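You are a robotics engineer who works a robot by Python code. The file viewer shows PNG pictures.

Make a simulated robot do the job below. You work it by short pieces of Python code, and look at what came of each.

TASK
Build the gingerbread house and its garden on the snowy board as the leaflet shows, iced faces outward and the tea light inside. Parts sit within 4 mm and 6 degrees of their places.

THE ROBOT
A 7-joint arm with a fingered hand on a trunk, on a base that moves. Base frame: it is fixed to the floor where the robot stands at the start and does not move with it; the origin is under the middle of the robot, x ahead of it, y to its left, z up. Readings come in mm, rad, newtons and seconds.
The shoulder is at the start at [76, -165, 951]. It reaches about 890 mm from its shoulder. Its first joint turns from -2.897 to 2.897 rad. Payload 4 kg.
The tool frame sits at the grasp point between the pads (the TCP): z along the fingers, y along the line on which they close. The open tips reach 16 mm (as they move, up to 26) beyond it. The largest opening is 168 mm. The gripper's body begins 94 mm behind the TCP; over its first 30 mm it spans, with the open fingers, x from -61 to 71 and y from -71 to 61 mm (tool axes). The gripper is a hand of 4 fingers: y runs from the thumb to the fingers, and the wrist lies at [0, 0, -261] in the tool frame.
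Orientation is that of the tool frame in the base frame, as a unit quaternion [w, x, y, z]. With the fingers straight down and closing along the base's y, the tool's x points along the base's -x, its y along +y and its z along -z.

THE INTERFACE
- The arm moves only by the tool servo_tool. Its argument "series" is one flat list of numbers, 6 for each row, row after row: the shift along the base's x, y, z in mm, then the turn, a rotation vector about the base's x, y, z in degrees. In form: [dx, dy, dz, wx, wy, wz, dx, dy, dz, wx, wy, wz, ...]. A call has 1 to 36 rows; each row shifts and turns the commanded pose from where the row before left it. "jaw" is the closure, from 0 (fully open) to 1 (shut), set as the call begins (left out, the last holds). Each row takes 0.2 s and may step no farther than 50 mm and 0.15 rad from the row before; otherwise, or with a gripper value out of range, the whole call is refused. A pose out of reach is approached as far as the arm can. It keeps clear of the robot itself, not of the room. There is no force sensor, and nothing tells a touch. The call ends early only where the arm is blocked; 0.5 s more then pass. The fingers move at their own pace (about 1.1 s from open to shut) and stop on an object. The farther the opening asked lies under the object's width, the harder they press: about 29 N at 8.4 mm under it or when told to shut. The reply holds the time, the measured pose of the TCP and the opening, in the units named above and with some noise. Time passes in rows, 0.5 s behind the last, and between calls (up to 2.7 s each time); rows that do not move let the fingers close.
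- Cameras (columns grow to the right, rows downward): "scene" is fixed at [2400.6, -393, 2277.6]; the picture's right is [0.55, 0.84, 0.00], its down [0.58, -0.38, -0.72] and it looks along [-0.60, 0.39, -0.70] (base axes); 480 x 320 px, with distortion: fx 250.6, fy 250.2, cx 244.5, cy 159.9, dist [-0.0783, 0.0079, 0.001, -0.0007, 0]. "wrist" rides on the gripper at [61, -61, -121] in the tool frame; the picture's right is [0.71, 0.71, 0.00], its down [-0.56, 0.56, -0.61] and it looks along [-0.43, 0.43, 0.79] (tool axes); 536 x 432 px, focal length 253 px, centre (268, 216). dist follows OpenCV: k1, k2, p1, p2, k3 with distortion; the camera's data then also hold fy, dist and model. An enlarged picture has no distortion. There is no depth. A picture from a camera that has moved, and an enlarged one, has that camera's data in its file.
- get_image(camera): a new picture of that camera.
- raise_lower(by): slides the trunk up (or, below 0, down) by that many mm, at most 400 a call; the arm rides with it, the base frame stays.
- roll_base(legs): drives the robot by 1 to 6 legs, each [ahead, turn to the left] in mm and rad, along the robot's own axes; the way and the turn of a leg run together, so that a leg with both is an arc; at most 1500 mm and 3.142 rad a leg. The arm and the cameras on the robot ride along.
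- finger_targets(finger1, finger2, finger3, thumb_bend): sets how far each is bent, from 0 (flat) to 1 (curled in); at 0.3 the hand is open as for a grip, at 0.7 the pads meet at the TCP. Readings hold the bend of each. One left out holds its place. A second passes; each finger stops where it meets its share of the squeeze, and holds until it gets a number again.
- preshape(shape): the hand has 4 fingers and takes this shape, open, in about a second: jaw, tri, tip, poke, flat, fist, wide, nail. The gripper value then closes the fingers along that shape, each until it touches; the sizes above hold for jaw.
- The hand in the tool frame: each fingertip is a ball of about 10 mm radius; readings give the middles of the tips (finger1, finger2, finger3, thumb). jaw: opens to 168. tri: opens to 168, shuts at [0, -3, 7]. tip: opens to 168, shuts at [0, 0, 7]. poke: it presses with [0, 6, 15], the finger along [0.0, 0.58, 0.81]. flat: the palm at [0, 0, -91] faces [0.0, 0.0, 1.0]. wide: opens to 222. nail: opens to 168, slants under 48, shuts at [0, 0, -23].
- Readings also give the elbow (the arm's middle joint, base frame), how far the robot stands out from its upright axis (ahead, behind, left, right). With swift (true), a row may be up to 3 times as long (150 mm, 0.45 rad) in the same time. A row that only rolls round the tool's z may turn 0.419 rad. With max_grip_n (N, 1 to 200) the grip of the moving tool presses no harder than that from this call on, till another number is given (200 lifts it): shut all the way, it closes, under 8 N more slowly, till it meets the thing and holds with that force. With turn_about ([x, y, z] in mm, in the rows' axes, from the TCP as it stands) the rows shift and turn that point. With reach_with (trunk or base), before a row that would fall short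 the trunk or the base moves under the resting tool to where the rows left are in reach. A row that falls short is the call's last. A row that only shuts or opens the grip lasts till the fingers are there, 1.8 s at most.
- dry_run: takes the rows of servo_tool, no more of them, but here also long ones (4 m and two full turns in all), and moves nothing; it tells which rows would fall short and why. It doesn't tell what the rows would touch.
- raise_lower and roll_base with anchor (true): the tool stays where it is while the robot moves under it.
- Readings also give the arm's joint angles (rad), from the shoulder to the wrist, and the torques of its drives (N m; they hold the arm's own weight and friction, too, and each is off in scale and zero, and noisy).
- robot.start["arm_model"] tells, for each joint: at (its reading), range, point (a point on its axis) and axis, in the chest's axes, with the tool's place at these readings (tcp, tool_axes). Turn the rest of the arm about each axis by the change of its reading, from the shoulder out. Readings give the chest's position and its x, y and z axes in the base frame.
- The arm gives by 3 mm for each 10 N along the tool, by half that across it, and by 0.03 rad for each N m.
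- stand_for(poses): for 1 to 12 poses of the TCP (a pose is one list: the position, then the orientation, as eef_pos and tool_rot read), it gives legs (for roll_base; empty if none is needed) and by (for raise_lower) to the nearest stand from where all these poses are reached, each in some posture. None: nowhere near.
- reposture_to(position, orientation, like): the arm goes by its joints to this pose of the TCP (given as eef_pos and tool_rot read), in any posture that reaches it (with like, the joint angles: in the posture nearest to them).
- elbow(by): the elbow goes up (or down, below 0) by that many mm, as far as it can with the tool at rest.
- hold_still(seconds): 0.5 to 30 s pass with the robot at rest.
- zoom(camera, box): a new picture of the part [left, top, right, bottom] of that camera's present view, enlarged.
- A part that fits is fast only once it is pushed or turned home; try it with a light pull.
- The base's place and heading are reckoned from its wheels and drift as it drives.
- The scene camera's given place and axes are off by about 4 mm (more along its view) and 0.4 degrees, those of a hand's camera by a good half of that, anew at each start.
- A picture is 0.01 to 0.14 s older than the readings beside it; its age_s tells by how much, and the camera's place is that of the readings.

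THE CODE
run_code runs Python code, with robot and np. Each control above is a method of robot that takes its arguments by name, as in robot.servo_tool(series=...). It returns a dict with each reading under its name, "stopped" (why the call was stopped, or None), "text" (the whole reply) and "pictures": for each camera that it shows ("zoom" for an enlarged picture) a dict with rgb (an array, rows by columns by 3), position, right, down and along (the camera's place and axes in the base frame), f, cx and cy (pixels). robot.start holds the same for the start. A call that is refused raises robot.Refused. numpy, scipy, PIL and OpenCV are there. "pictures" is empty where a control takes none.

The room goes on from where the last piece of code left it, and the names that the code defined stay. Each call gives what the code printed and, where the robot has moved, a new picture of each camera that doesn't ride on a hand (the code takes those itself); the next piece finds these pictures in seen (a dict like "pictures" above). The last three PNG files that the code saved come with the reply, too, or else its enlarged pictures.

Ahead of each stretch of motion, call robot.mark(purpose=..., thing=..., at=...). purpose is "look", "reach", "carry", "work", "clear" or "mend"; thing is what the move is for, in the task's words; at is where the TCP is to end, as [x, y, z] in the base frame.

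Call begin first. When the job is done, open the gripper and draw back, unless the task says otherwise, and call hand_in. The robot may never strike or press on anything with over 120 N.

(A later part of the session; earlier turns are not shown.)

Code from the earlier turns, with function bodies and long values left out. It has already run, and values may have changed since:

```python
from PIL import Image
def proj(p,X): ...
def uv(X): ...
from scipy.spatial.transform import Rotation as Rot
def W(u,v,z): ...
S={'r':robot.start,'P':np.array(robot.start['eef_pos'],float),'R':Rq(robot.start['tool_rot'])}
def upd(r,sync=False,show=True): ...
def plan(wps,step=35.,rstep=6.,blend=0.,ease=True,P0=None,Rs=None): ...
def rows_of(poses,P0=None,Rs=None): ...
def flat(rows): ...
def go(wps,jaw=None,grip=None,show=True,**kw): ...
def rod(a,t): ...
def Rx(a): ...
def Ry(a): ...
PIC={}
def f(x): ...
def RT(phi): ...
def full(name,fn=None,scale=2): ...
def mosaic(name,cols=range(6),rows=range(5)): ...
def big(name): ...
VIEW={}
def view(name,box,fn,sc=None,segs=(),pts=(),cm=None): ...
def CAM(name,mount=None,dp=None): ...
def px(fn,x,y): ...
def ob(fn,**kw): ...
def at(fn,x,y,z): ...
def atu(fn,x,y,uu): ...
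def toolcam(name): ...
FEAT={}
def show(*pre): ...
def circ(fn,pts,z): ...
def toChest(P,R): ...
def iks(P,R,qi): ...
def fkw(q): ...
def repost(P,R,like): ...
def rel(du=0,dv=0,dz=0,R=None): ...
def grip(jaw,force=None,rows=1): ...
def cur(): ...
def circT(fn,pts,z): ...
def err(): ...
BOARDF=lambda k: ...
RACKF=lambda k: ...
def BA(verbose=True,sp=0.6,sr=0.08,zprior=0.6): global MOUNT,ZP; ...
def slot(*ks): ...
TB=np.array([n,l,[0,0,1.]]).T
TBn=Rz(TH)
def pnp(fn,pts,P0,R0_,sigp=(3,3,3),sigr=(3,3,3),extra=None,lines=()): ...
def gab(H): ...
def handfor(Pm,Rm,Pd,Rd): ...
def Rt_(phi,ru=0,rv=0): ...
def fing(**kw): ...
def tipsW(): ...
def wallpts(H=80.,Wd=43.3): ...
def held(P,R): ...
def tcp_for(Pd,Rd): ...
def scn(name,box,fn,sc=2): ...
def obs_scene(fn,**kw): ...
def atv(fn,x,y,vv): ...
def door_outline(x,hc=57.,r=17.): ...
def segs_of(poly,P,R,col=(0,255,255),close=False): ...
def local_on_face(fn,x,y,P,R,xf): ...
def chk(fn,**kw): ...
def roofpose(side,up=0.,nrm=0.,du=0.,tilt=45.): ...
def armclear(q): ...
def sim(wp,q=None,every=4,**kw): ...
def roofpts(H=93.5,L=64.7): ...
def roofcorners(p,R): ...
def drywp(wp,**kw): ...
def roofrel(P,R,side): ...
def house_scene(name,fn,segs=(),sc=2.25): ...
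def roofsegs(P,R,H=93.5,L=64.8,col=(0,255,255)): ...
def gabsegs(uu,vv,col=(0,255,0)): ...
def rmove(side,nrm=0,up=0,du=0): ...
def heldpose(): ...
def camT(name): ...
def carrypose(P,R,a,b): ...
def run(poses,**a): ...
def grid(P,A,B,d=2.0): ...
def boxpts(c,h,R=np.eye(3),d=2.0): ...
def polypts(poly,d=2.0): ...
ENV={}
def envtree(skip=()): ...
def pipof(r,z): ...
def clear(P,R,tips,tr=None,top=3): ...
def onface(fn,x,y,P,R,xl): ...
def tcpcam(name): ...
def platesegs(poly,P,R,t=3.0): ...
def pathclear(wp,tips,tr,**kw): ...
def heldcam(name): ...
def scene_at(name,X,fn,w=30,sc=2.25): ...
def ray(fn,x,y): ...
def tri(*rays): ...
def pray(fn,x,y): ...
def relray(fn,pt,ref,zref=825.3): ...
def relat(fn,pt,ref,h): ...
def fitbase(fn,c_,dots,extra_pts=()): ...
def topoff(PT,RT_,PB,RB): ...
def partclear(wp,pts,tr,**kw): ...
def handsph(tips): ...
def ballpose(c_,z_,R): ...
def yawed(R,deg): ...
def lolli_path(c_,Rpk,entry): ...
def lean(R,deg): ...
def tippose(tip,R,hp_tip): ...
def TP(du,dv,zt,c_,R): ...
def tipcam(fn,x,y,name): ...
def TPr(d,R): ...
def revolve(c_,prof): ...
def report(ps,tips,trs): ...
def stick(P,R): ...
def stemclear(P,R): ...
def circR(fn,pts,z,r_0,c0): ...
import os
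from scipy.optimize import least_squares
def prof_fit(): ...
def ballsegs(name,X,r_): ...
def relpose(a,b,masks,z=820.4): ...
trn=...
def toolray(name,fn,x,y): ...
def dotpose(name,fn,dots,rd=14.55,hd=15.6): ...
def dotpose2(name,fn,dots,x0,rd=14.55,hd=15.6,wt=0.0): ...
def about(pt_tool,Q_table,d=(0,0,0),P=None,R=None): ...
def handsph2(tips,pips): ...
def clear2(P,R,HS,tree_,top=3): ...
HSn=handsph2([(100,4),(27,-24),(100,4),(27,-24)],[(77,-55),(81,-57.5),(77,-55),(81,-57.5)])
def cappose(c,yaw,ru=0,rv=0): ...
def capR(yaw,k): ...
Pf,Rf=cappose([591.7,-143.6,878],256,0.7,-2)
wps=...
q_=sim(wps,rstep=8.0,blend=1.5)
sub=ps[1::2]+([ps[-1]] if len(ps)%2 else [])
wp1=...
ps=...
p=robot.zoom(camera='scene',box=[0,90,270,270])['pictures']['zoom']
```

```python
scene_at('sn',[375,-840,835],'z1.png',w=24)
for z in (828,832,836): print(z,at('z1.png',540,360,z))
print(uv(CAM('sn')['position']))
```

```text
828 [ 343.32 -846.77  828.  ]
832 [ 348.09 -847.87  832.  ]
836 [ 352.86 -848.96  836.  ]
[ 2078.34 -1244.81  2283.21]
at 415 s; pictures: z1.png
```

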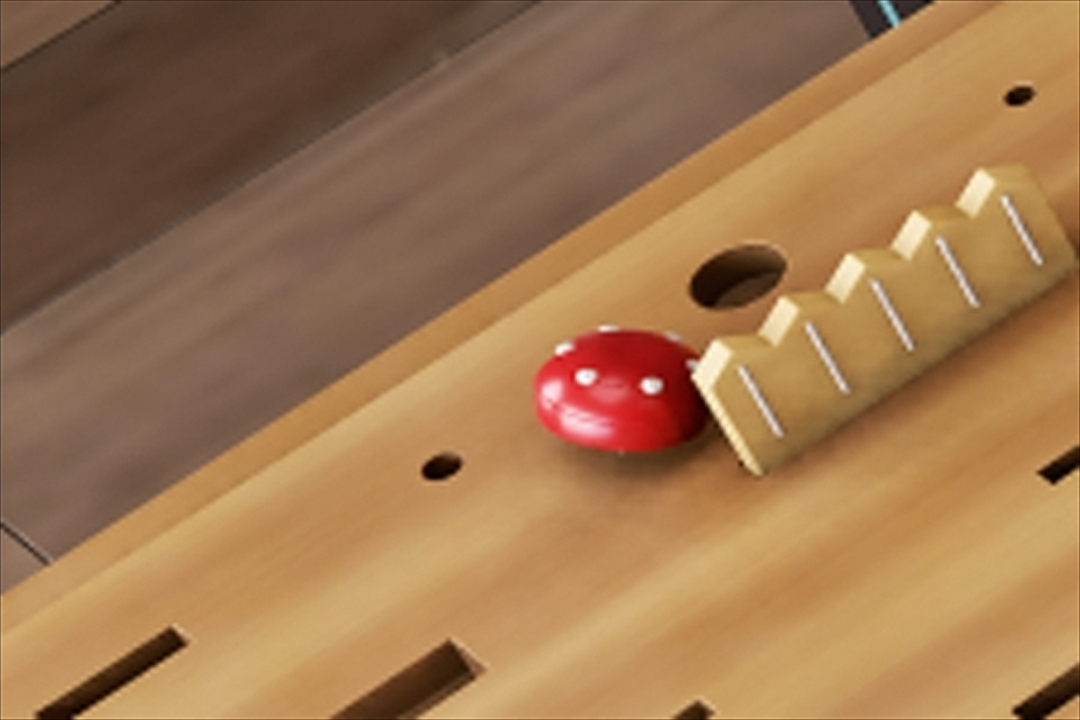

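```python
def cappnp(obs,x0,rd=14.55,hd=15.6,rest=True):
    "obs: list of (name,fn,dots); x=(u,v,z of base centre, tilt rotvec x,y, spin)"
    O=[(CAM(nm),i,np.array(px(fn,*d)[1:]),VIEW[fn][3]) for nm,fn,dots in obs for i,d in enumerate(dots) if d is not None]
    def res(x):
        Q=Rot.from_rotvec([x[3],x[4],0],degrees=True).as_matrix(); out=[]
        for c,i,p,sc in O:
            X=x[:3]+Q@[rd*np.cos(x[5]-i*np.pi/3),rd*np.sin(x[5]-i*np.pi/3),hd]; D=np.linalg.norm(TB@X-c['position']); out+=list((proj(c,TB@X)-p)*D/c['f'])
        if rest: out.append(x[2]-19*np.sin(np.radians(np.hypot(x[3],x[4])))-820.4)
        return out
    s=least_squares(res,x0); x=s.x; Q=Rot.from_rotvec([x[3],x[4],0],degrees=True).as_matrix()
    print('base',x[:3].round(1),'tilt',round(np.hypot(x[3],x[4]),1),'toward azimuth',round(np.degrees(np.arctan2(Q[1,2],Q[0,2])),1),'spin',round(x[5],2),'res',np.abs(s.fun).max().round(2)); return x,Q
dts=[(586,376),(564,348),(608,329),(672,338),(694,367),(652,385)]
for th in (0,-0.7): xc,Qc=cappnp([('sn','z1.png',dts)],[372,-838,828,-10,-15,th])
print('hole',at('z1.png',441,466,820.4),'stem hole',at('z1.png',738,277,820.4),'fence foot',at('z1.png',760,475,820.4),'peg?',at('z1.png',621,455,820.4))
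```

```text
base [ 378.7 -845.8  830.1] tilt 30.8 toward azimuth 85.9 spin -1.23 res 0.41
base [ 378.7 -845.8  830.1] tilt 30.8 toward azimuth 85.9 spin -1.23 res 0.41
hole [ 347.33 -879.27  820.4 ] stem hole [ 348.94 -799.15  820.4 ] fence foot [ 415.13 -834.85  820.4 ] peg? [ 380.65 -851.13  820.4 ]
at 415 s; pictures: none, as the robot has not moved
```

```python
for k in PIC:
    if 'tips' in PIC[k] and np.abs(PIC[k]['tips'][0,0])<=60 and k[0] not in 'k': 
        Rt=TBn.T@PIC[k]['Rt']; print(k,uv(PIC[k]['eef']).round(),'xaz',round(np.degrees(np.arctan2(Rt[1,0],Rt[0,0]))),PIC[k]['tips'].round().astype(int).tolist())
```

```text
b1 [ 473. -778.  896.] xaz 89 [[34, 0, 6], [0, 35, 5], [-34, 0, 6], [0, -32, 7]]
b2 [ 472. -776.  896.] xaz 89 [[21, 0, 7], [0, 10, 7], [-21, 0, 6], [0, -9, 6]]
b3 [ 690. -370.  919.] xaz 179 [[21, 0, 7], [0, 8, 7], [-21, 0, 6], [0, -9, 6]]
c0 [ 690. -249.  900.] xaz -135 [[29, 0, 5], [0, 21, 7], [-20, 0, 7], [0, -26, 6]]
c1 [ 473. -675.  895.] xaz 89 [[34, -1, 7], [0, 34, 6], [-34, 0, 6], [0, -34, 5]]
c2 [ 474. -676.  895.] xaz 89 [[19, 0, 5], [0, 10, 6], [-22, 0, 5], [0, -9, 6]]
c3 [ 691. -137.  918.] xaz 180 [[20, 0, 6], [-1, 9, 6], [-22, 0, 5], [0, -10, 8]]
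b4 [ 690. -370.  912.] xaz 179 [[21, 0, 7], [0, 8, 7], [-21, 0, 6], [0, -9, 6]]
b5 [ 690. -370.  902.] xaz 179 [[21, 0, 7], [0, 8, 7], [-21, 0, 6], [0, -9, 6]]
b6 [ 690. -370.  895.] xaz 179 [[21, 0, 7], [0, 8, 7], [-21, 0, 6], [0, -9, 6]]
b7 [ 690. -370.  895.] xaz 179 [[30, 0, 6], [0, 17, 8], [-30, -1, 7], [0, -20, 6]]
c4 [ 692. -138.  911.] xaz 180 [[20, 0, 6], [-1, 9, 6], [-22, 0, 5], [0, -10, 8]]
c5 [ 693. -138.  902.] xaz 180 [[20, 0, 6], [-1, 9, 6], [-22, 0, 5], [0, -10, 8]]
c6 [ 692. -137.  895.] xaz 180 [[20, 0, 6], [-1, 9, 6], [-22, 0, 5], [0, -10, 8]]
c7 [ 692. -137.  895.] xaz 180 [[31, 0, 7], [0, 18, 6], [-31, 0, 7], [0, -18, 6]]
t1 [ 469. -916.  901.] xaz 89 [[31, 0, 7], [0, 30, 7], [-31, 0, 7], [0, -30, 7]]
t2 [ 470. -916.  900.] xaz 89 [[17, 0, 5], [-1, 13, 5], [-16, 0, 6], [0, -7, 6]]
t3 [ 684. -367. 1007.] xaz 90 [[17, 0, 5], [-1, 13, 5], [-16, 0, 6], [0, -8, 8]]
t4 [ 689. -371.  960.] xaz 90 [[17, 0, 5], [-1, 13, 5], [-16, 0, 6], [0, -8, 8]]
t5 [ 687. -370.  921.] xaz 90 [[17, 0, 5], [-1, 13, 5], [-16, 0, 6], [0, -8, 8]]
t6 [ 687. -370.  921.] xaz 90 [[31, 0, 7], [0, 30, 7], [-31, 0, 8], [0, -30, 7]]
u1 [  470. -1016.   902.] xaz 89 [[30, 0, 7], [0, 30, 7], [-31, 0, 8], [0, -30, 7]]
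u2 [  469. -1016.   903.] xaz 89 [[16, 0, 6], [0, 11, 6], [-19, 0, 7], [0, -9, 6]]
u3 [ 691. -134. 1007.] xaz 90 [[16, 0, 6], [0, 10, 6], [-19, 0, 7], [0, -9, 6]]
u4 [ 689. -136.  962.] xaz 90 [[16, 0, 6], [0, 10, 6], [-19, 0, 7], [0, -9, 6]]
u5 [ 689. -137.  922.] xaz 90 [[16, 0, 6], [0, 10, 6], [-19, 0, 7], [0, -9, 6]]
u6 [ 690. -138.  922.] xaz 90 [[31, 0, 7], [0, 31, 6], [-31, 0, 6], [0, -30, 6]]
p0 [ 357. -718.  892.] xaz -49 [[30, 0, 8], [0, 31, 6], [-31, 0, 6], [0, -30, 6]]
p1 [ 351. -720.  855.] xaz -49 [[30, 0, 8], [0, 31, 6], [-31, 0, 6], [0, -30, 6]]
p2 [ 351. -720.  855.] xaz -49 [[19, 0, 6], [1, 19, 6], [-19, 1, 7], [0, -20, 6]]
p3 [ 585. -426.  898.] xaz 133 [[18, 0, 6], [0, 19, 6], [-16, 0, 7], [0, -18, 6]]
p4 [ 575. -295.  875.] xaz 135 [[18, 0, 6], [0, 19, 6], [-16, 0, 7], [-1, -18, 8]]
p5 [ 574. -295.  860.] xaz 134 [[18, 0, 6], [0, 19, 6], [-16, 0, 7], [-1, -18, 8]]
p6 [ 573. -295.  855.] xaz 134 [[18, 0, 6], [0, 19, 6], [-16, 0, 7], [-1, -18, 8]]
p7 [ 574. -295.  853.] xaz 134 [[18, 0, 6], [0, 19, 6], [-16, 0, 7], [-1, -18, 8]]
p8 [ 576. -295.  853.] xaz 134 [[24, 0, 7], [0, 26, 6], [-24, 0, 6], [0, -25, 7]]
p9 [ 590. -440.  904.] xaz 131 [[25, 0, 7], [0, 26, 6], [-24, 0, 6], [0, -25, 7]]
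q1 [ 353. -652.  854.] xaz -43 [[31, 0, 7], [0, 30, 6], [-31, 0, 7], [0, -32, 7]]
q2 [ 353. -655.  854.] xaz -43 [[18, 0, 6], [0, 21, 6], [-17, 0, 6], [0, -18, 6]]
q3 [ 578. -444.  900.] xaz 133 [[18, 0, 6], [0, 19, 6], [-17, 0, 6], [1, -16, 6]]
q4 [ 574. -210.  875.] xaz 133 [[18, 0, 6], [0, 19, 6], [-17, 0, 6], [1, -16, 6]]
q5 [ 574. -210.  856.] xaz 136 [[18, 0, 6], [0, 19, 6], [-17, 0, 6], [1, -16, 6]]
q6 [ 575. -211.  855.] xaz 136 [[18, 0, 6], [0, 19, 6], [-17, 0, 6], [1, -16, 6]]
q7 [ 575. -211.  855.] xaz 136 [[25, 0, 6], [-1, 26, 6], [-24, 0, 7], [0, -24, 6]]
q8 [ 596. -478.  912.] xaz 126 [[24, 0, 5], [0, 25, 7], [-24, 0, 7], [1, -24, 6]]
m1 [ 347. -800.  847.] xaz 0 [[32, 0, 7], [-1, 32, 8], [-31, 0, 7], [0, -31, 7]]
m2 [ 348. -799.  847.] xaz 0 [[18, 0, 6], [-1, 16, 6], [-17, 0, 6], [-1, -19, 6]]
m3 [ 593. -144.  868.] xaz 87 [[18, 0, 6], [-1, 16, 6], [-17, 0, 6], [0, -17, 6]]
m4 [ 593. -143.  865.] xaz 87 [[18, 0, 6], [-1, 16, 6], [-17, 0, 6], [0, -17, 6]]
m5 [ 591. -144.  856.] xaz 87 [[18, 0, 6], [-1, 16, 6], [-17, 0, 6], [0, -17, 6]]
m6 [ 592. -143.  848.] xaz 87 [[18, 0, 6], [-1, 16, 6], [-17, 0, 6], [0, -17, 6]]
m7 [ 592. -143.  848.] xaz 87 [[25, 0, 6], [0, 26, 6], [-25, 0, 6], [0, -25, 6]]
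at 415 s; pictures: none, as the robot has not moved
```

```python
L_=ENV['leaflet']
for z in (900,940,970,1000,1030,1060): m=L_[np.abs(L_[:,2]-z)<1.5]; mm=m[np.abs(m[:,1]+300)<10]; print(z,'panel',mm[:,0].max().round(),'max',m[:,0].max().round())
ENV['cap']=revolve((591.7,-143.6),[(0,845.5),(19,845.5),(20,853.5),(15,861.5),(0,866)])
trn=envtree(skip=('board',))
HSt=handsph2([(98,5),(11,6),(98,5),(11,6)],[(76,-54),(54,-47),(76,-54),(54,-47)])
HSto=handsph2([(124,-12),(22,7),(124,-12),(22,7)],[(83,-59),(61,-49),(83,-59),(61,-49)])
HSj=handsph2([(18,6)]*4,[(58,-48)]*4); HSjo=handsph2([(30,7)]*4,[(65,-50)]*4)
for nm,c in (('FR',(533.5,-331.3)),('FL',(535.3,-171))):
    for phi,H1,H2 in ((-90,HSt,HSto),(90,HSt,HSto),(-135,HSj,HSjo),(45,HSj,HSjo),(135,HSj,HSjo),(-45,HSj,HSjo)):
        print(nm,phi,[clear2([*c,z],RT(phi-0.6),H1,trn,1)[0] for z in (853,875,905,960)],clear2([*c,853],RT(phi-0.6),H2,trn,2))
q_=np.array(S['r']['joint angles'])
for phi in (76,45,0,-45,-90,-135):
    q_,e=iks(W(533.5,-331.3,860),RT(phi),q_); print('FR',phi,q_.round(2),round(e,1),round(armclear(q_)))
```

```text
Traceback (most recent call last):
  File "code277", line 2, in <module>
    for z in (900,940,970,1000,1030,1060): m=L_[np.abs(L_[:,2]-z)<1.5]; mm=m[np.abs(m[:,1]+300)<10]; print(z,'panel',mm[:,0].max().round(),'max',m[:,0].max().round())
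                                                                                                                     ~~~~~~~~~~~^^
ValueError: zero-size array to reduction operation maximum which has no identity
at 415 s; pictures: none, as the robot has not moved
```

```python
for z in (900,940,970,1000,1030,1060):
    m=L_[np.abs(L_[:,2]-z)<4]; mm=m[np.abs(m[:,1]+300)<20]; print(z,'panel',mm[:,0].max().round() if len(mm) else None,'max',m[:,0].max().round() if len(m) else None)
ENV['cap']=revolve((591.7,-143.6),[(0,845.5),(19,845.5),(20,853.5),(15,861.5),(0,866)])
trn=envtree(skip=('board',))
HSt=handsph2([(98,5),(11,6),(98,5),(11,6)],[(76,-54),(54,-47),(76,-54),(54,-47)])
HSto=handsph2([(124,-12),(22,7),(124,-12),(22,7)],[(83,-59),(61,-49),(83,-59),(61,-49)])
HSj=handsph2([(18,6)]*4,[(58,-48)]*4); HSjo=handsph2([(30,7)]*4,[(65,-50)]*4)
for nm,c in (('FR',(533.5,-331.3)),('FL',(535.3,-171))):
    for phi,H1,H2 in ((-90,HSt,HSto),(90,HSt,HSto),(-135,HSj,HSjo),(45,HSj,HSjo),(135,HSj,HSjo),(-45,HSj,HSjo)):
        print(nm,phi,[clear2([*c,z],RT(phi-0.6),H1,trn,1)[0] for z in (853,875,905,960)],clear2([*c,853],RT(phi-0.6),H2,trn,2))
q_=np.array(S['r']['joint angles'])
for phi in (76,90,45,0,-45,-90,-135):
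    q_,e=iks(W(533.5,-331.3,860),RT(phi),q_); print('FR',phi,q_.round(2),round(e,1),round(armclear(q_)))
print([ (j['range']) for j in robot.start['arm_model']['joints']] if 'joints' in robot.start['arm_model'] else robot.start['arm_model'])
```

```text
900 panel 366.0 max 456.0
940 panel 390.0 max 442.0
970 panel 406.0 max 430.0
1000 panel 424.0 max 424.0
1030 panel 442.0 max 442.0
1060 panel 458.0 max 458.0
FR -90 [(14.5, 'f2 dist 1.0', 'roof-1'), (22.3, 'f2 dist 1.0', 'roof-1'), (8.5, 'cam', 'leaflet'), (2.2, 'cam', 'leaflet')] [(8.6, 'f2 dist 1.0', 'roof-1'), (17.0, 'f2 dist 0.2', 'lolliR')]
FR 90 [(14.5, 'f4 dist 1.0', 'roof-1'), (22.3, 'f4 dist 1.0', 'roof-1'), (25.6, 'body', 'leaflet'), (15.0, 'f2 prox', 'leaflet')] [(8.6, 'f4 dist 1.0', 'roof-1'), (17.0, 'f4 dist 0.2', 'lolliR')]
FR -135 [(7.8, 'f1 dist 0.3', 'lolliR'), (20.8, 'f1 dist 0.1', 'lolliR'), (25.6, 'body', 'leaflet'), (26.4, 'f3 prox', 'leaflet')] [(-0.8, 'f1 dist 0.2', 'lolliR'), (23.2, 'f1 dist 1.0', 'roof-1')]
FR 45 [(7.8, 'f3 dist 0.3', 'lolliR'), (20.8, 'f3 dist 0.1', 'lolliR'), (25.6, 'body', 'leaflet'), (26.4, 'f1 prox', 'leaflet')] [(-0.8, 'f3 dist 0.2', 'lolliR'), (23.2, 'f3 dist 1.0', 'roof-1')]
FR 135 [(7.8, 'f4 dist 0.3', 'lolliR'), (20.8, 'f4 dist 0.1', 'lolliR'), (25.6, 'body', 'leaflet'), (26.4, 'f2 prox', 'leaflet')] [(-0.8, 'f4 dist 0.2', 'lolliR'), (23.2, 'f4 dist 1.0', 'roof-1')]
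FR -45 [(7.8, 'f2 dist 0.3', 'lolliR'), (0.4, 'cam', 'leaflet'), (-14.2, 'cam', 'leaflet'), (0.1, 'cam', 'leaflet')] [(-0.8, 'f2 dist 0.2', 'lolliR'), (11.4, 'cam', 'leaflet')]
FL -90 [(12.3, 'f2 dist 0.3', 'cap'), (22.0, 'f2 dist 1.0', 'roof1'), (27.4, 'body', 'leaflet'), (16.7, 'f4 prox', 'leaflet')] [(6.3, 'f2 dist 0.2', 'cap'), (8.3, 'f2 dist 1.0', 'roof1')]
FL 90 [(3.1, 'cam', 'ridge'), (13.2, 'cam', 'ridge'), (27.4, 'body', 'leaflet'), (16.7, 'f2 prox', 'leaflet')] [(3.1, 'cam', 'ridge'), (6.3, 'f4 dist 0.2', 'cap')]
FL -135 [(6.4, 'f1 dist 0.3', 'cap'), (18.0, 'f1 dist 0.2', 'cap'), (27.4, 'body', 'leaflet'), (28.2, 'f3 prox', 'leaflet')] [(-1.0, 'f1 dist 0.2', 'cap'), (-0.6, 'f2 dist 0.2', 'lolliL')]
FL 45 [(6.4, 'f3 dist 0.3', 'cap'), (18.0, 'f3 dist 0.2', 'cap'), (27.4, 'body', 'leaflet'), (28.2, 'f1 prox', 'leaflet')] [(-1.0, 'f3 dist 0.2', 'cap'), (-0.6, 'f4 dist 0.2', 'lolliL')]
FL 135 [(6.4, 'f4 dist 0.3', 'cap'), (18.0, 'f4 dist 0.2', 'cap'), (27.4, 'body', 'leaflet'), (28.2, 'f2 prox', 'leaflet')] [(-1.0, 'f4 dist 0.2', 'cap'), (-0.6, 'f1 dist 0.2', 'lolliL')]
FL -45 [(6.4, 'f2 dist 0.3', 'cap'), (2.0, 'cam', 'leaflet'), (-13.0, 'cam', 'leaflet'), (0.2, 'cam', 'leaflet')] [(-1.0, 'f2 dist 0.2', 'cap'), (-0.6, 'f3 dist 0.2', 'lolliL')]
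FR 76 [-0.68  0.49  0.18  2.44 -0.    0.52 -2.69] 0.0 71
FR 90 [-0.52  0.24  0.16  2.48 -0.    0.51 -2.84] 0.0 71
FR 45 [-0.64  0.42  0.18  2.45 -0.    0.51 -2.13] 0.0 71
FR 0 [-0.75  0.59  0.2   2.41 -0.    0.53 -1.4 ] 0.0 71
FR -45 [-0.84  0.73  0.23  2.37 -0.    0.54 -0.67] 0.0 72
FR -90 [-0.93  0.86  0.25  2.33 -0.    0.56  0.08] 0.0 72
FR -135 [-1.    0.96  0.28  2.29 -0.    0.57  0.84] 0.0 72
{'at': [1.47184, -0.52185, -0.09913, 1.66993, -0.44104, 1.57062, -2.07991], 'range': [[-2.86234, 2.86234], [-2.35619, 2.35619], [-1.46608, 2.05949], [0.03491, 2.56563], [-1.46608, 1.46608], [-2.00713, 2.00713], [-3.00197, 3.00197]], 'point': [[60.0, 0.1, -159.7], [76.4, -165.1, -79.7], [76.4, -165.1, 0.1], [82.1, -173.1, 264.6], [205.2, -345.1, 300.6], [270.6, -381.6, 300.6], [270.6, -381.6, 230.6]], 'axis': [[0.0, -0.0001, -1.0], [0.0, -0.0001, -1.0], [0.8134, 0.5816, -0.0001], [0.8134, 0.5816, -0.0001], [-0.0001, 0.0, -1.0], [0.4873, 0.8732, 0.0], [0.0, -0.0001, -1.0]], 'slides': [False, False, False, False, False, False, False], 'tcp': [270.6, -381.7, 39.8], 'tool_axes': [[-1.0, -0.0001, 0.0], [-0.0001, 1.0, -0.0001], [0.0, -0.0001, -1.0]]}
at 415 s; pictures: none, as the robot has not moved
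```

```python
ENV['fence1']=boxpts((411.3,-791,840),(4,45,20)); ENV['fence2']=boxpts((413.3,-666,840),(4,45,20))
Qc_=Qc; ENV['capdown']=xc[:3]+revolve((0,0),[(0,0),(19,0),(20,8),(15,16),(0,20.5)])@Qc.T
tra=envtree(skip=('board','cap'))
HSw=handsph2([(124,-12),(60,7),(124,-12),(60,7)],[(83,-59),(78,-55),(83,-59),(78,-55)])
Rg=Rt_(-91.05,7,0)
Pg=np.array([411.3,-791,850.0])-(TBn.T@Rg)@[0,0,6.5]; print(Pg)
wps=[(W(612,-215,1045),Rt_(62,-5,0),34),(W(622,-330,1055),Rt_(35,0,0),46),(W(622,-540,1045),Rt_(-15,2,0),46),(W(510,-735,990),Rt_(-65,5,0),46),(TB@(Pg+[4,2,75]),Rg,40),(TB@(Pg+[0,0,35]),Rg,22)]
ps=plan(wps,rstep=8.3,blend=1.2); print(len(ps))
for P_,R_ in ps: print(uv(P_).round(),clear2(uv(P_),R_,HSw,tra,2))
print(clear2(Pg,Rg,HSto,tra,5)); print(clear2(Pg,Rg,HSt,tra,5))
q_=sim(wps,rstep=8.3,blend=1.2)
```

```text
[ 411.3  -791.79  856.45]
26
[ 594. -151.  994.] [(49.2, 'f2 dist 1.0', 'leaflet'), (58.9, 'f1 dist 0.1', 'ridge')]
[ 598. -165. 1005.] [(48.5, 'f2 dist 1.0', 'leaflet'), (49.1, 'f4 dist 0.1', 'ridge')]
[ 604. -188. 1022.] [(29.4, 'f4 dist 0.0', 'ridge'), (55.4, 'f2 dist 1.0', 'leaflet')]
[ 610. -216. 1037.] [(26.6, 'f4 dist 0.0', 'ridge'), (67.4, 'f2 dist 1.0', 'leaflet')]
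[ 614. -248. 1047.] [(40.6, 'f4 dist 0.0', 'ridge'), (70.1, 'f1 dist 0.1', 'leaflet')]
[ 618. -281. 1051.] [(60.1, 'f1 dist 0.0', 'leaflet'), (67.3, 'f2 dist 0.0', 'ridge')]
[ 620. -316. 1053.] [(50.7, 'f1 dist 0.0', 'leaflet'), (61.3, 'f3 dist 0.0', 'ridge')]
[ 621. -350. 1053.] [(42.2, 'f1 dist 0.0', 'leaflet'), (72.3, 'f3 dist 0.0', 'ridge')]
[ 622. -385. 1052.] [(35.0, 'f1 dist 0.0', 'leaflet'), (88.7, 'f2 dist 0.0', 'ridge')]
[ 622. -419. 1051.] [(29.7, 'f1 dist 0.0', 'leaflet'), (111.4, 'f2 dist 0.1', 'ridge')]
[ 622. -454. 1049.] [(27.1, 'f1 dist 0.0', 'leaflet'), (130.2, 'cam', 'leaflet')]
[ 622. -488. 1047.] [(26.9, 'f1 dist 0.0', 'leaflet'), (122.4, 'cam', 'leaflet')]
[ 619. -522. 1045.] [(26.4, 'f1 dist 0.0', 'leaflet'), (113.1, 'cam', 'leaflet')]
[ 609. -555. 1039.] [(23.3, 'f1 dist 0.1', 'leaflet'), (103.4, 'cam', 'leaflet')]
[ 594. -588. 1032.] [(18.6, 'f1 dist 0.1', 'leaflet'), (95.6, 'cam', 'leaflet')]
[ 576. -620. 1022.] [(14.4, 'f1 dist 0.1', 'leaflet'), (93.8, 'cam', 'leaflet')]
[ 558. -652. 1013.] [(11.8, 'f1 dist 0.1', 'leaflet'), (100.3, 'cam', 'leaflet')]
[ 539. -683. 1004.] [(19.7, 'f1 dist 0.1', 'leaflet'), (113.0, 'cam', 'leaflet')]
[ 519. -713.  994.] [(35.3, 'f1 dist 0.0', 'leaflet'), (125.3, 'f4 dist 0.0', 'fence1')]
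[ 496. -738.  981.] [(51.0, 'f1 dist 0.0', 'leaflet'), (104.5, 'f4 dist 0.0', 'fence1')]
[ 468. -759.  964.] [(64.8, 'f1 dist 0.0', 'leaflet'), (86.0, 'f4 dist 0.0', 'fence1')]
[ 441. -775.  946.] [(72.2, 'f4 dist 0.0', 'fence1'), (77.4, 'f1 dist 0.0', 'leaflet')]
[ 423. -785.  926.] [(63.9, 'f4 dist 0.0', 'fence1'), (79.5, 'f2 dist 0.0', 'fence1')]
[ 413. -790.  908.] [(57.9, 'f4 dist 0.0', 'fence1'), (60.9, 'f2 dist 0.0', 'fence1')]
[ 412. -791.  896.] [(52.9, 'f4 dist 0.0', 'fence1'), (53.2, 'f1 dist 0.0', 'fence2')]
[ 411. -792.  891.] [(48.5, 'f1 dist 0.0', 'fence2'), (50.9, 'f2 dist 0.0', 'fence1')]
[(8.0, 'f2 dist 0.0', 'fence1'), (8.0, 'f4 dist 0.0', 'fence1'), (13.5, 'f1 dist 0.0', 'fence2'), (45.2, 'f3 dist 0.4', 'capdown'), (48.1, 'f3 dist 0.9', 'fence1')]
[(-6.5, 'f1 dist 0.0', 'fence2'), (-3.0, 'f4 dist 0.0', 'fence1'), (-3.0, 'f2 dist 0.0', 'fence1'), (23.0, 'f3 dist 0.1', 'capdown'), (36.7, 'f3 dist 0.8', 'fence1')]
0 [ 594.05 -151.47  993.75] [-0.83  0.15  0.4   1.56  0.31  1.25 -2.47] 0.0 leaflet 135
4 [ 614.35 -247.54 1046.77] [-0.75  0.32  0.2   1.65  0.22  1.32 -2.29] 0.0 leaflet 172
8 [ 621.79 -384.67 1052.39] [-0.61  0.61  0.05  1.81 -0.03  1.28 -1.91] 0.0 leaflet 176
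12 [ 618.62 -522.03 1044.55] [-0.43  0.81  0.06  1.83 -0.1   1.27 -1.65] 0.0 leaflet 162
16 [ 557.63 -651.54 1013.48] [-0.26  1.03  0.08  1.92 -0.12  1.19 -1.47] 0.0 leaflet 139
20 [ 468.3  -758.79  964.31] [-0.06  1.21  0.19  1.97 -0.09  1.08 -1.3 ] 0.0 leaflet 146
24 [ 411.64 -791.29  896.2 ] [ 0.02  1.31  0.34  2.03 -0.05  0.89 -1.26] 0.0 leaflet 146
end [ 411.16 -791.53  891.45] [ 0.02  1.31  0.35  2.04 -0.05  0.87 -1.26] 0.0 146
at 415 s; pictures: none, as the robot has not moved
```

```python
wps=[(W(612,-215,1047),Rt_(62,-5,0),32),(W(624,-330,1055),Rt_(35,0,0),46),(W(630,-570,1045),Rt_(-22,2,0),46),(W(530,-750,985),Rt_(-70,5,0),46),(TB@(Pg+[4,2,70]),Rg,40),(TB@(Pg+[0,0,30]),Rg,22)]
ps=plan(wps,rstep=8.3,blend=1.2); print(len(ps),min(clear2(uv(P_),R_,HSw,tra,1)[0] for P_,R_ in ps))
robot.mark(purpose='reach',thing='fence',at=list(map(float,TB@Pg)))
r=robot.preshape(shape='tip'); upd(r)
run(ps,jaw=1-30/168,max_grip_n=12)
mosaic('F0')
view('F0',[0,0,536,432],'z1.png',sc=2)
print(tcpcam('F0'),cur(),uv(S['P']),S['r']['fingertips'])
```

```text
27 (26.5, 'f4 dist 0.0', 'ridge')
t 416.3 pos [605.0, 81.3, 989.2] err [-0.19  2.73 -0.02] rot err [-0.13  0.    0.09] w 166.7 stop None q [-0.834, 0.133, 0.435, 1.536, 0.314, 1.248, -2.487] trunk [-585.0, 5.0]
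t 422.1 pos [669.1, -587.2, 885.6] err [-0.86  1.86 -0.85] rot err [-0.14 -0.01  0.15] w 29.6 stop None q [-0.038, 1.37, 0.387, 2.004, -0.049, 0.867, -1.269] trunk [-585.0, 5.0]
[ 411.6  -790.73  885.49] [ 411.03 -789.48  885.6 ] [ 411.16 -791.53  886.45] [[124.0, -0.1, -12.1], [-0.1, 24.9, 7.6], [-124.0, 0.2, -13.5], [-0.1, -23.4, 6.9]]
at 422 s; pictures: scene, z1.png
```

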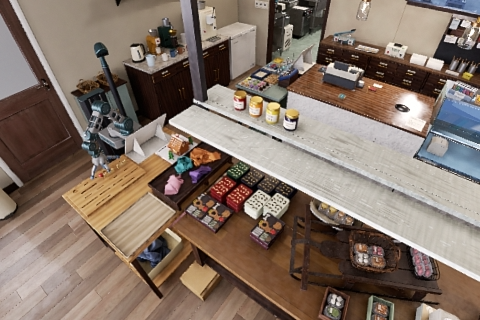

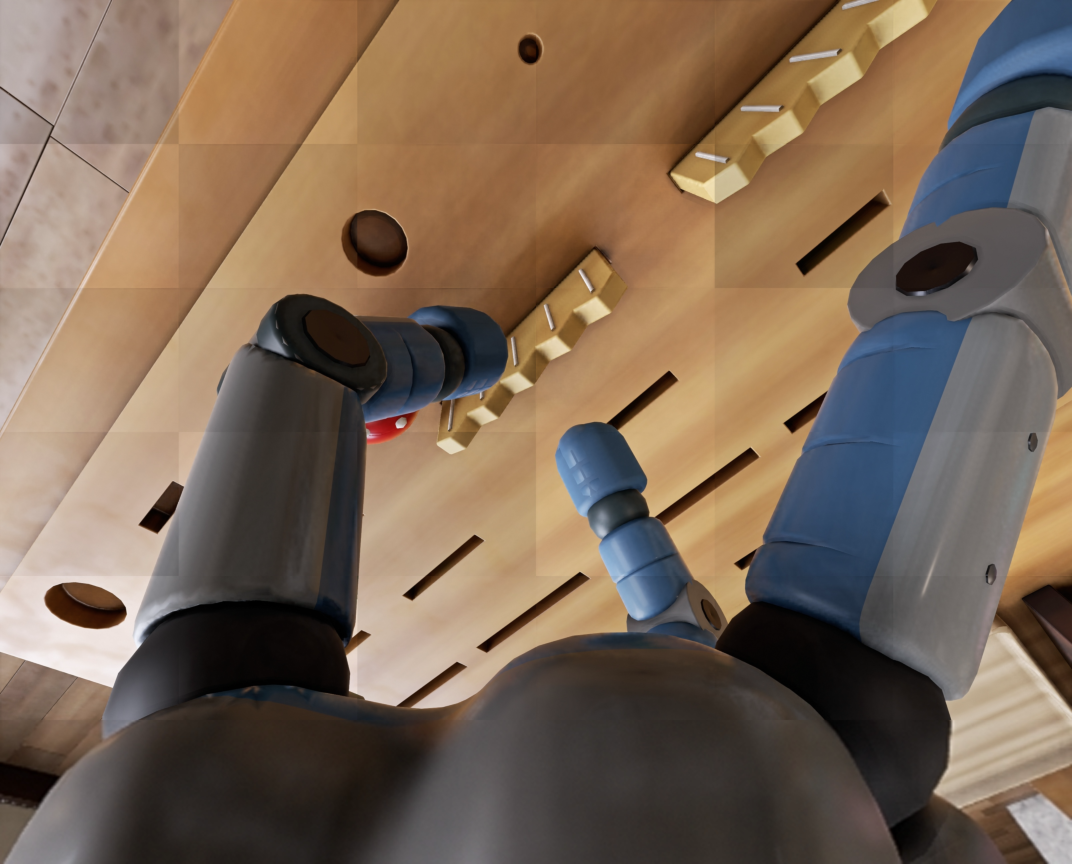

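```python
view('F0',[208,115,328,235],'z1.png',sc=8.5)
view('F0',[325,0,475,110],'z2.png',sc=7)
print({k:np.round(v,1).tolist() for k,v in FEAT.items() if k[:2] in('FR','FL')})
```

```text
{'FLir': [581.4, -7.7, 824.8], 'FLor': [573.3, -10.7, 824.9], 'FRil': [605.9, -72.1, 824.8], 'FRir': [638.0, -156.8, 824.9], 'FRol': [597.8, -75.3, 824.8], 'FRor': [629.8, -160.0, 824.8]}
at 422 s; pictures: z1.png, z2.png
```

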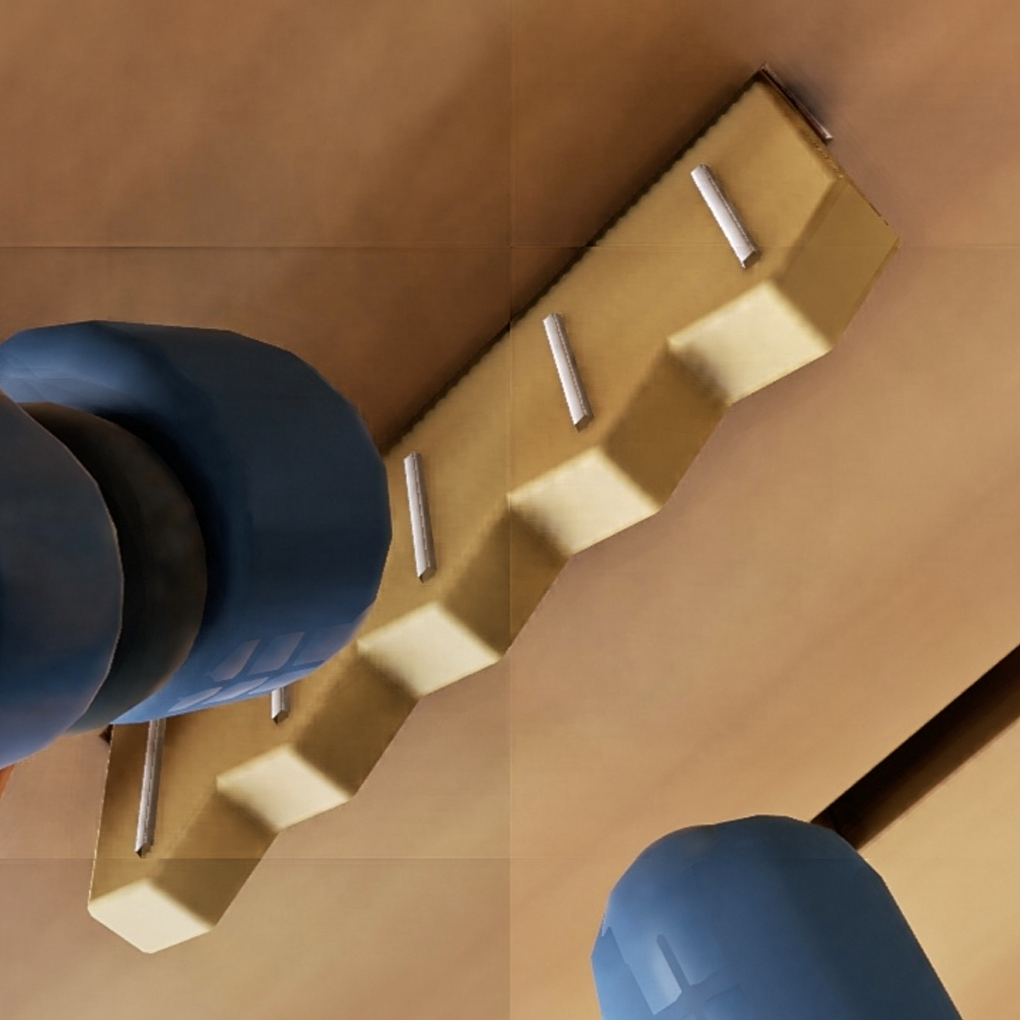

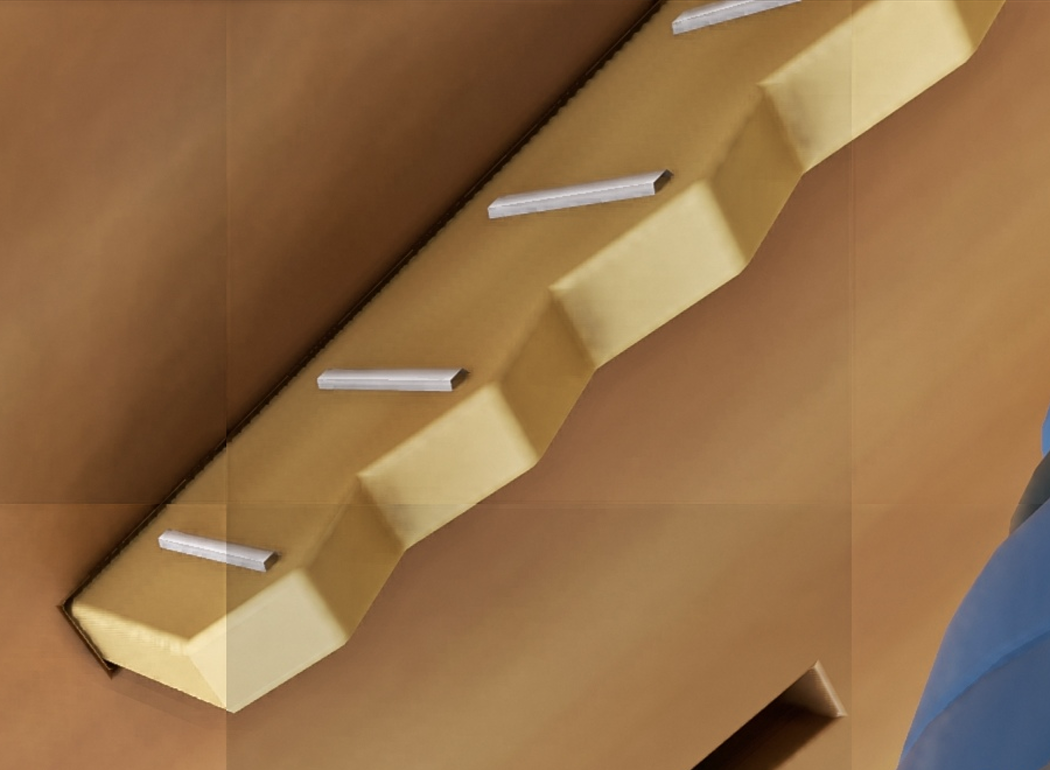

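```python
far=[(899,241),(832,348),(729,405),(659,510),(571,557),(501,658),(419,698),(351,798),(280,831),(212,929),(150,955)]
near=[(838,172),(768,278),(668,340),(594,444),(509,496),(437,600),(358,644),(287,744),(217,780),(147,877),(88,908)]
c=CAM('F0')
def resf(x):
    R=Rot.from_rotvec(x[3:6],degrees=True).as_matrix(); out=[]
    for sx,ptsl in ((1,far),(-1,near)):
        for i,p in enumerate(ptsl):
            X=x[:3]+R@[sx*x[7]/2,45-9*i,-x[6]*(i%2==0)]; out+=list(proj(c,TB@X)-px('z1.png',*p)[1:])
    return out
s=least_squares(resf,[411,-791,860,0,0,-1,7,8]); print(s.x.round(2),np.abs(s.fun).max().round(2))
print('slot corners',at('z1.png',764,63,820.4),at('z1.png',833,139,820.4),at('z1.png',99,735,820.4))
print('fence2 slot',at('z2.png',58,606,820.4),at('z2.png',110,675,820.4),'peaks',at('z2.png',302,566,860),at('z2.png',346,643,860),at('z2.png',701,180,860),at('z2.png',747,268,860))
Pfe=s.x[:3]; Rfe=Rot.from_rotvec(s.x[3:6],degrees=True).as_matrix()
print('stripe',onface('z1.png',700,168,Pfe,Rfe,-4.8),onface('z1.png',752,262,Pfe,Rfe,-4.8),onface('z1.png',413,456,Pfe,Rfe,-4.8),onface('z1.png',427,578,Pfe,Rfe,-4.8))
print('tcp',tcpcam('F0'),(TBn.T@PIC['F0']['Rt']).round(3))
```

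```text
[ 411.88 -791.31  857.29   -0.82   -1.48   -1.11    5.9     7.51] 0.39
slot corners [ 407.71 -745.2   820.4 ] [ 417.18 -745.34  820.4 ] [ 406.23 -836.64  820.4 ]
fence2 slot [ 408.22 -711.63  820.4 ] [ 417.24 -711.8   820.4 ] peaks [ 408.55 -702.08  860.  ] [ 416.02 -702.67  860.  ] [ 409.05 -666.97  860.  ] [ 416.66 -666.95  860.  ]
stripe [ -4.8   36.74 -31.22] [-4.8  36.28 -2.58] [ -4.8    0.26 -31.24] [-4.8   0.41 -2.71]
tcp [ 411.6  -790.73  885.49] [[ 0.02  1.   -0.  ]
 [ 0.99 -0.02  0.12]
 [ 0.12 -0.   -0.99]]
at 422 s; pictures: none, as the robot has not moved
```

```python
Pg=np.array([411.7,-793.2,855.8])
go([(TB@(Pg+[0,0,8]),Rg,11),(TB@Pg,Rg,5)],jaw=1-24/168)
mosaic('F1',cols=range(2,5),rows=range(0,4))
view('F1',[200,100,360,260],'z1.png',sc=6)
print(tcpcam('F1'),cur(),uv(S['P']),S['r']['fingertips']); print(tipsW())
```

```text
t 423.6 pos [670.0, -590.5, 856.5] err [-0.84 -0.27  0.7 ] rot err [-0.2  -0.1   0.15] w 23.5 stop None q [-0.033, 1.361, 0.466, 2.012, -0.044, 0.778, -1.272] trunk [-585.0, 5.0]
[ 411.07 -791.01  855.24] [ 410.68 -792.89  856.5 ] [ 411.56 -792.94  855.8 ] [[124.8, -0.6, -13.5], [-0.4, 21.4, 6.0], [-124.4, -0.1, -11.6], [0.4, -20.3, 6.6]]
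[[ 412.04 -670.58  884.63]
 [ 432.07 -792.91  850.46]
 [ 408.62 -917.75  853.34]
 [ 390.39 -791.39  850.03]]
at 424 s; pictures: scene, z1.png
```

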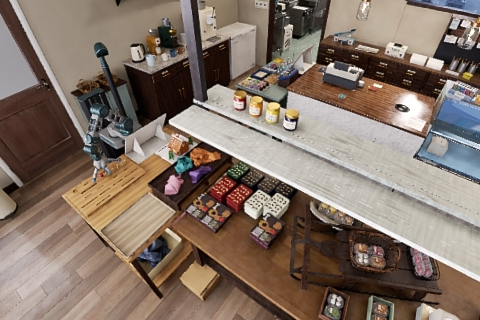

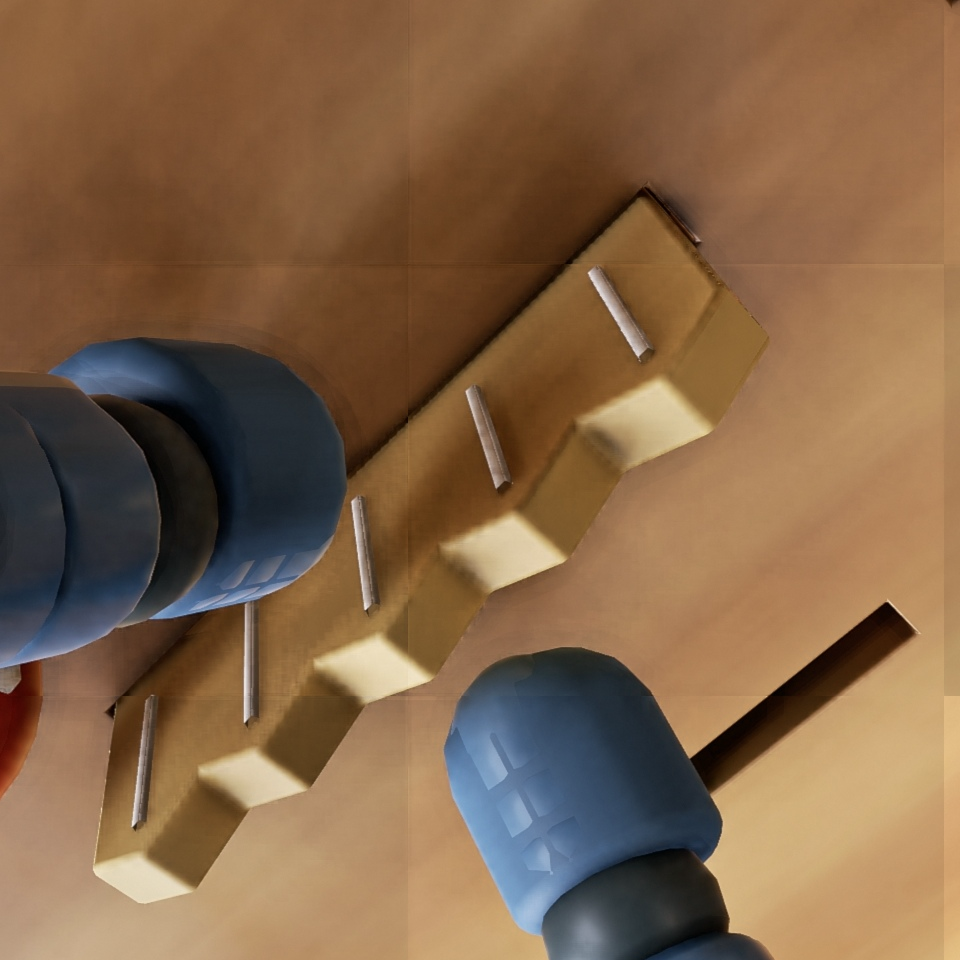

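```python
far1=[(769,336),(712,431),(625,472),(567,559),(488,594),(433,679),(362,706),(308,790),(247,810),(194,889),(143,904)]
near1=[(719,283),(663,376),(577,421),(516,510),(440,545),(381,634),(314,662),(255,747),(198,768),(139,851),(94,869)]
def fencefit(name,fn,far,near,x0,dv=5.9,th=7.55,half=45.,sgn=1):
    c=CAM(name)
    def resf(x):
        R=Rot.from_rotvec(x[3:6],degrees=True).as_matrix(); out=[]
        for sx,ptsl in ((1,far),(-1,near)):
            for i,p in enumerate(ptsl):
                if p is None: continue
                X=x[:3]+R@[sx*th/2,half*(1-i/5),-dv*(i%2==0)]; out+=list(proj(c,TB@X)-px(fn,*p)[1:])
        return out
    s=least_squares(resf,x0,loss='soft_l1',f_scale=0.3); print('fence',s.x.round(2),'res',np.abs(s.fun).max().round(2)); return s.x[:3],Rot.from_rotvec(s.x[3:6],degrees=True).as_matrix()
P1_,R1_=fencefit('F1','z1.png',far1,near1,[411,-791,858,0,0,-1])
print('slot',at('z1.png',648,183,820.4),at('z1.png',702,243,820.4),at('z1.png',105,712,820.4))
print('tips mid',tcpcam('F1')+TBn.T@PIC['F1']['Rt']@[0,0,6.5])
print('foot',onface('z1.png',643,193,P1_,R1_,-4),onface('z1.png',118,702,P1_,R1_,-4))
```

```text
fence [ 411.   -789.86  857.1    -0.69   -0.65   -1.28] res 0.78
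slot [ 406.91 -743.67  820.4 ] [ 416.24 -743.81  820.4 ] [ 405.33 -834.97  820.4 ]
tips mid [ 411.07 -790.24  848.78]
foot [ -4.    45.46 -39.38] [ -4.   -43.82 -39.61]
at 424 s; pictures: none, as the robot has not moved
```

```python
grip(1.0,12,rows=2)
robot.mark(purpose='carry',thing='fence',at=list(map(float,W(533.5,-333,857))))
go([rel(0,0,14)+(5,),rel(0,0,36)+(11,)])
mosaic('F2',cols=range(2,5),rows=range(0,4))
view('F2',[200,100,360,260],'z1.png',sc=6)
print(tcpcam('F2'),cur(),uv(S['P']),S['r']['fingertips'],S['r']['joint torques'])
```

```text
t 425.4 pos [669.7, -590.0, 856.5] err [-1.14  0.23  0.7 ] rot err [-0.2  -0.1   0.15] w 3.8 stop None q [-0.033, 1.361, 0.468, 2.012, -0.044, 0.777, -1.274] trunk [-585.0, 5.0]
   tips [[111.1, -0.2, -1.3], [-0.3, 10.9, 6.8], [-110.4, -0.3, -1.3], [-0.4, -11.3, 6.5]] [0.16, 0.7, 0.17, 0.69]
t 427.1 pos [670.0, -588.3, 891.7] err [-0.84  1.93 -0.1 ] rot err [-0.2  -0.1   0.15] w 3.5 stop None q [-0.03, 1.358, 0.37, 2.004, -0.049, 0.883, -1.265] trunk [-585.0, 5.0]
[ 410.66 -791.49  891.24] [ 411.48 -790.84  891.7 ] [ 411.56 -792.94  891.8 ] [[99.1, -0.3, 4.1], [-0.3, 10.9, 6.8], [-98.2, 0.2, 5.0], [-0.4, -11.3, 6.5]] [-0.55, -0.44, -11.29, -5.0, -0.12, 0.29, 0.11]
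at 427 s; pictures: scene, z1.png
```

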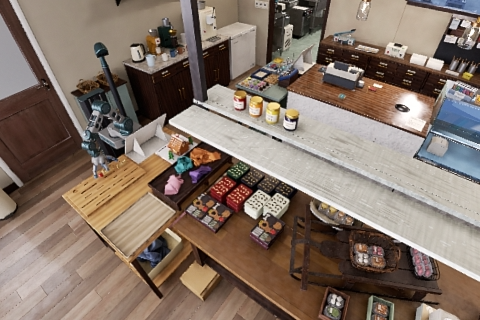

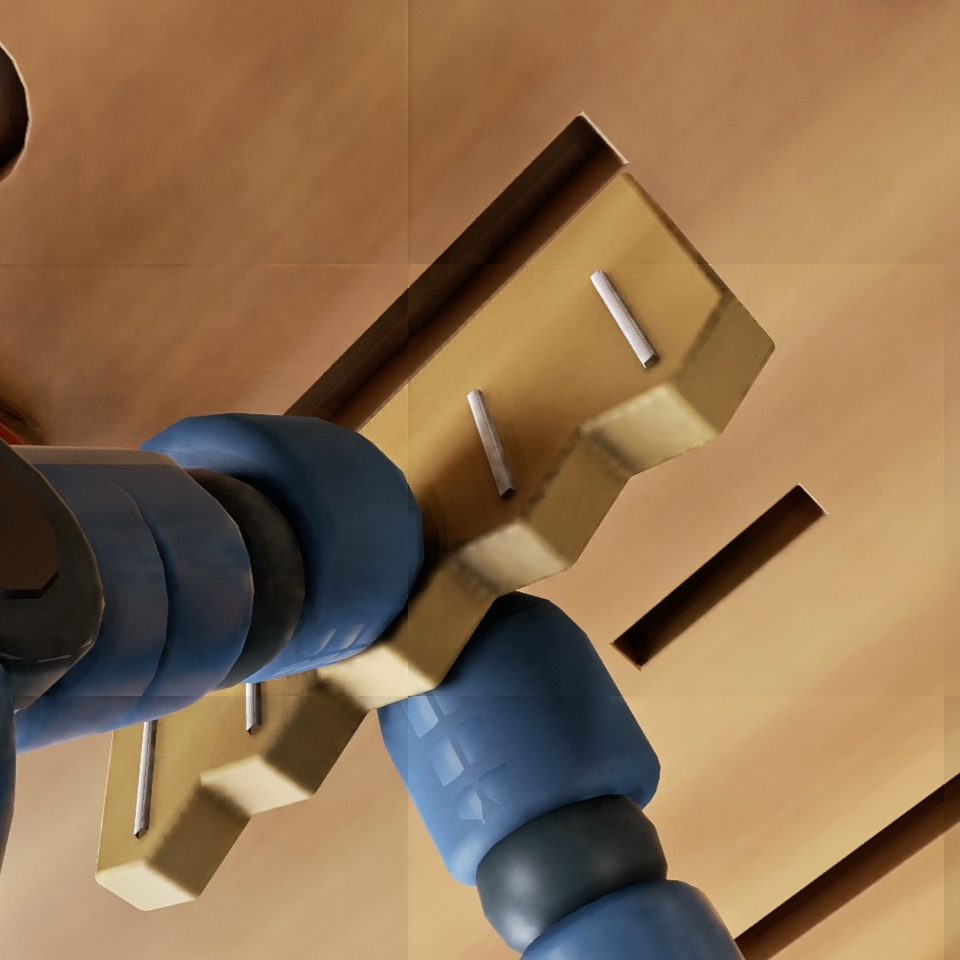

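```python
far2=[(775,347),(718,438),(630,477),(572,567),(494,598),(437,688),(367,711),(312,797),(251,817),(197,897),(146,911)]
near2=[(725,289),(668,383),(582,428),(521,518),(445,552),None,(318,670),(258,755),(201,776),(141,859),(96,877)]
Pa,Ra=fencefit('F1' if False else 'F2','z1.png',far2,near2,[411,-790,894,0,0,-1],dv=5.85,th=7.45,half=44.5)
print('bottom corner',onface('z1.png',626,172,Pa,Ra,-3.8),onface('z1.png',362,427,Pa,Ra,-3.8),'end edge',onface('z1.png',112,735,Pa,Ra,-3.8))
print('slot',at('z1.png',582,112,820.4),at('z1.png',629,164,820.4),at('z1.png',286,413,820.4))
Rt=TBn.T@PIC['F2']['Rt']; S['hp']=Rt.T@(Pa-tcpcam('F2')); S['hR']=Rt.T@Ra; print(S['hp'],S['hR'].round(3))
view('F1',[200,100,360,260],'z9.png',sc=6); Pb,Rb=fencefit('F1','z9.png',far1,near1,[411,-791,858,0,0,-1],dv=5.85,th=7.45,half=44.5); os.remove('z9.png')
Rt1=TBn.T@PIC['F1']['Rt']; print('in-hand change',Rt.T@(Pa-tcpcam('F2'))-Rt1.T@(Pb-tcpcam('F1')),Rot.from_matrix((Rt.T@Ra)@(Rt1.T@Rb).T).as_rotvec(degrees=True))
print([uv(FEAT[k]).round(1) for k in ('FRil','FRir','FRol','FRor')])
```

```text
fence [ 410.35 -789.91  895.59   -0.65   -0.47   -1.32] res 0.65
bottom corner [ -3.8   44.98 -50.62] [ -3.8    1.7  -51.79] end edge [ -3.8  -44.41 -34.08]
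slot [ 406.3  -744.87  820.4 ] [ 415.61 -745.01  820.4 ] [ 405.37 -800.53  820.4 ]
[ 2.08 -0.35 -4.14] [[-0.01  0.99  0.13]
 [ 1.    0.01 -0.01]
 [-0.01  0.13 -0.99]]
fence [ 410.31 -789.31  858.54   -0.69   -0.73   -1.28] res 0.77
in-hand change [ 0.02  0.45 -1.06] [0.25 0.04 0.07]
[array([ 538.6, -286.6,  824.8]), array([ 537.8, -377.1,  824.9]), array([ 529.9, -286.6,  824.8]), array([ 529. , -377.1,  824.8])]
at 427 s; pictures: none, as the robot has not moved
```

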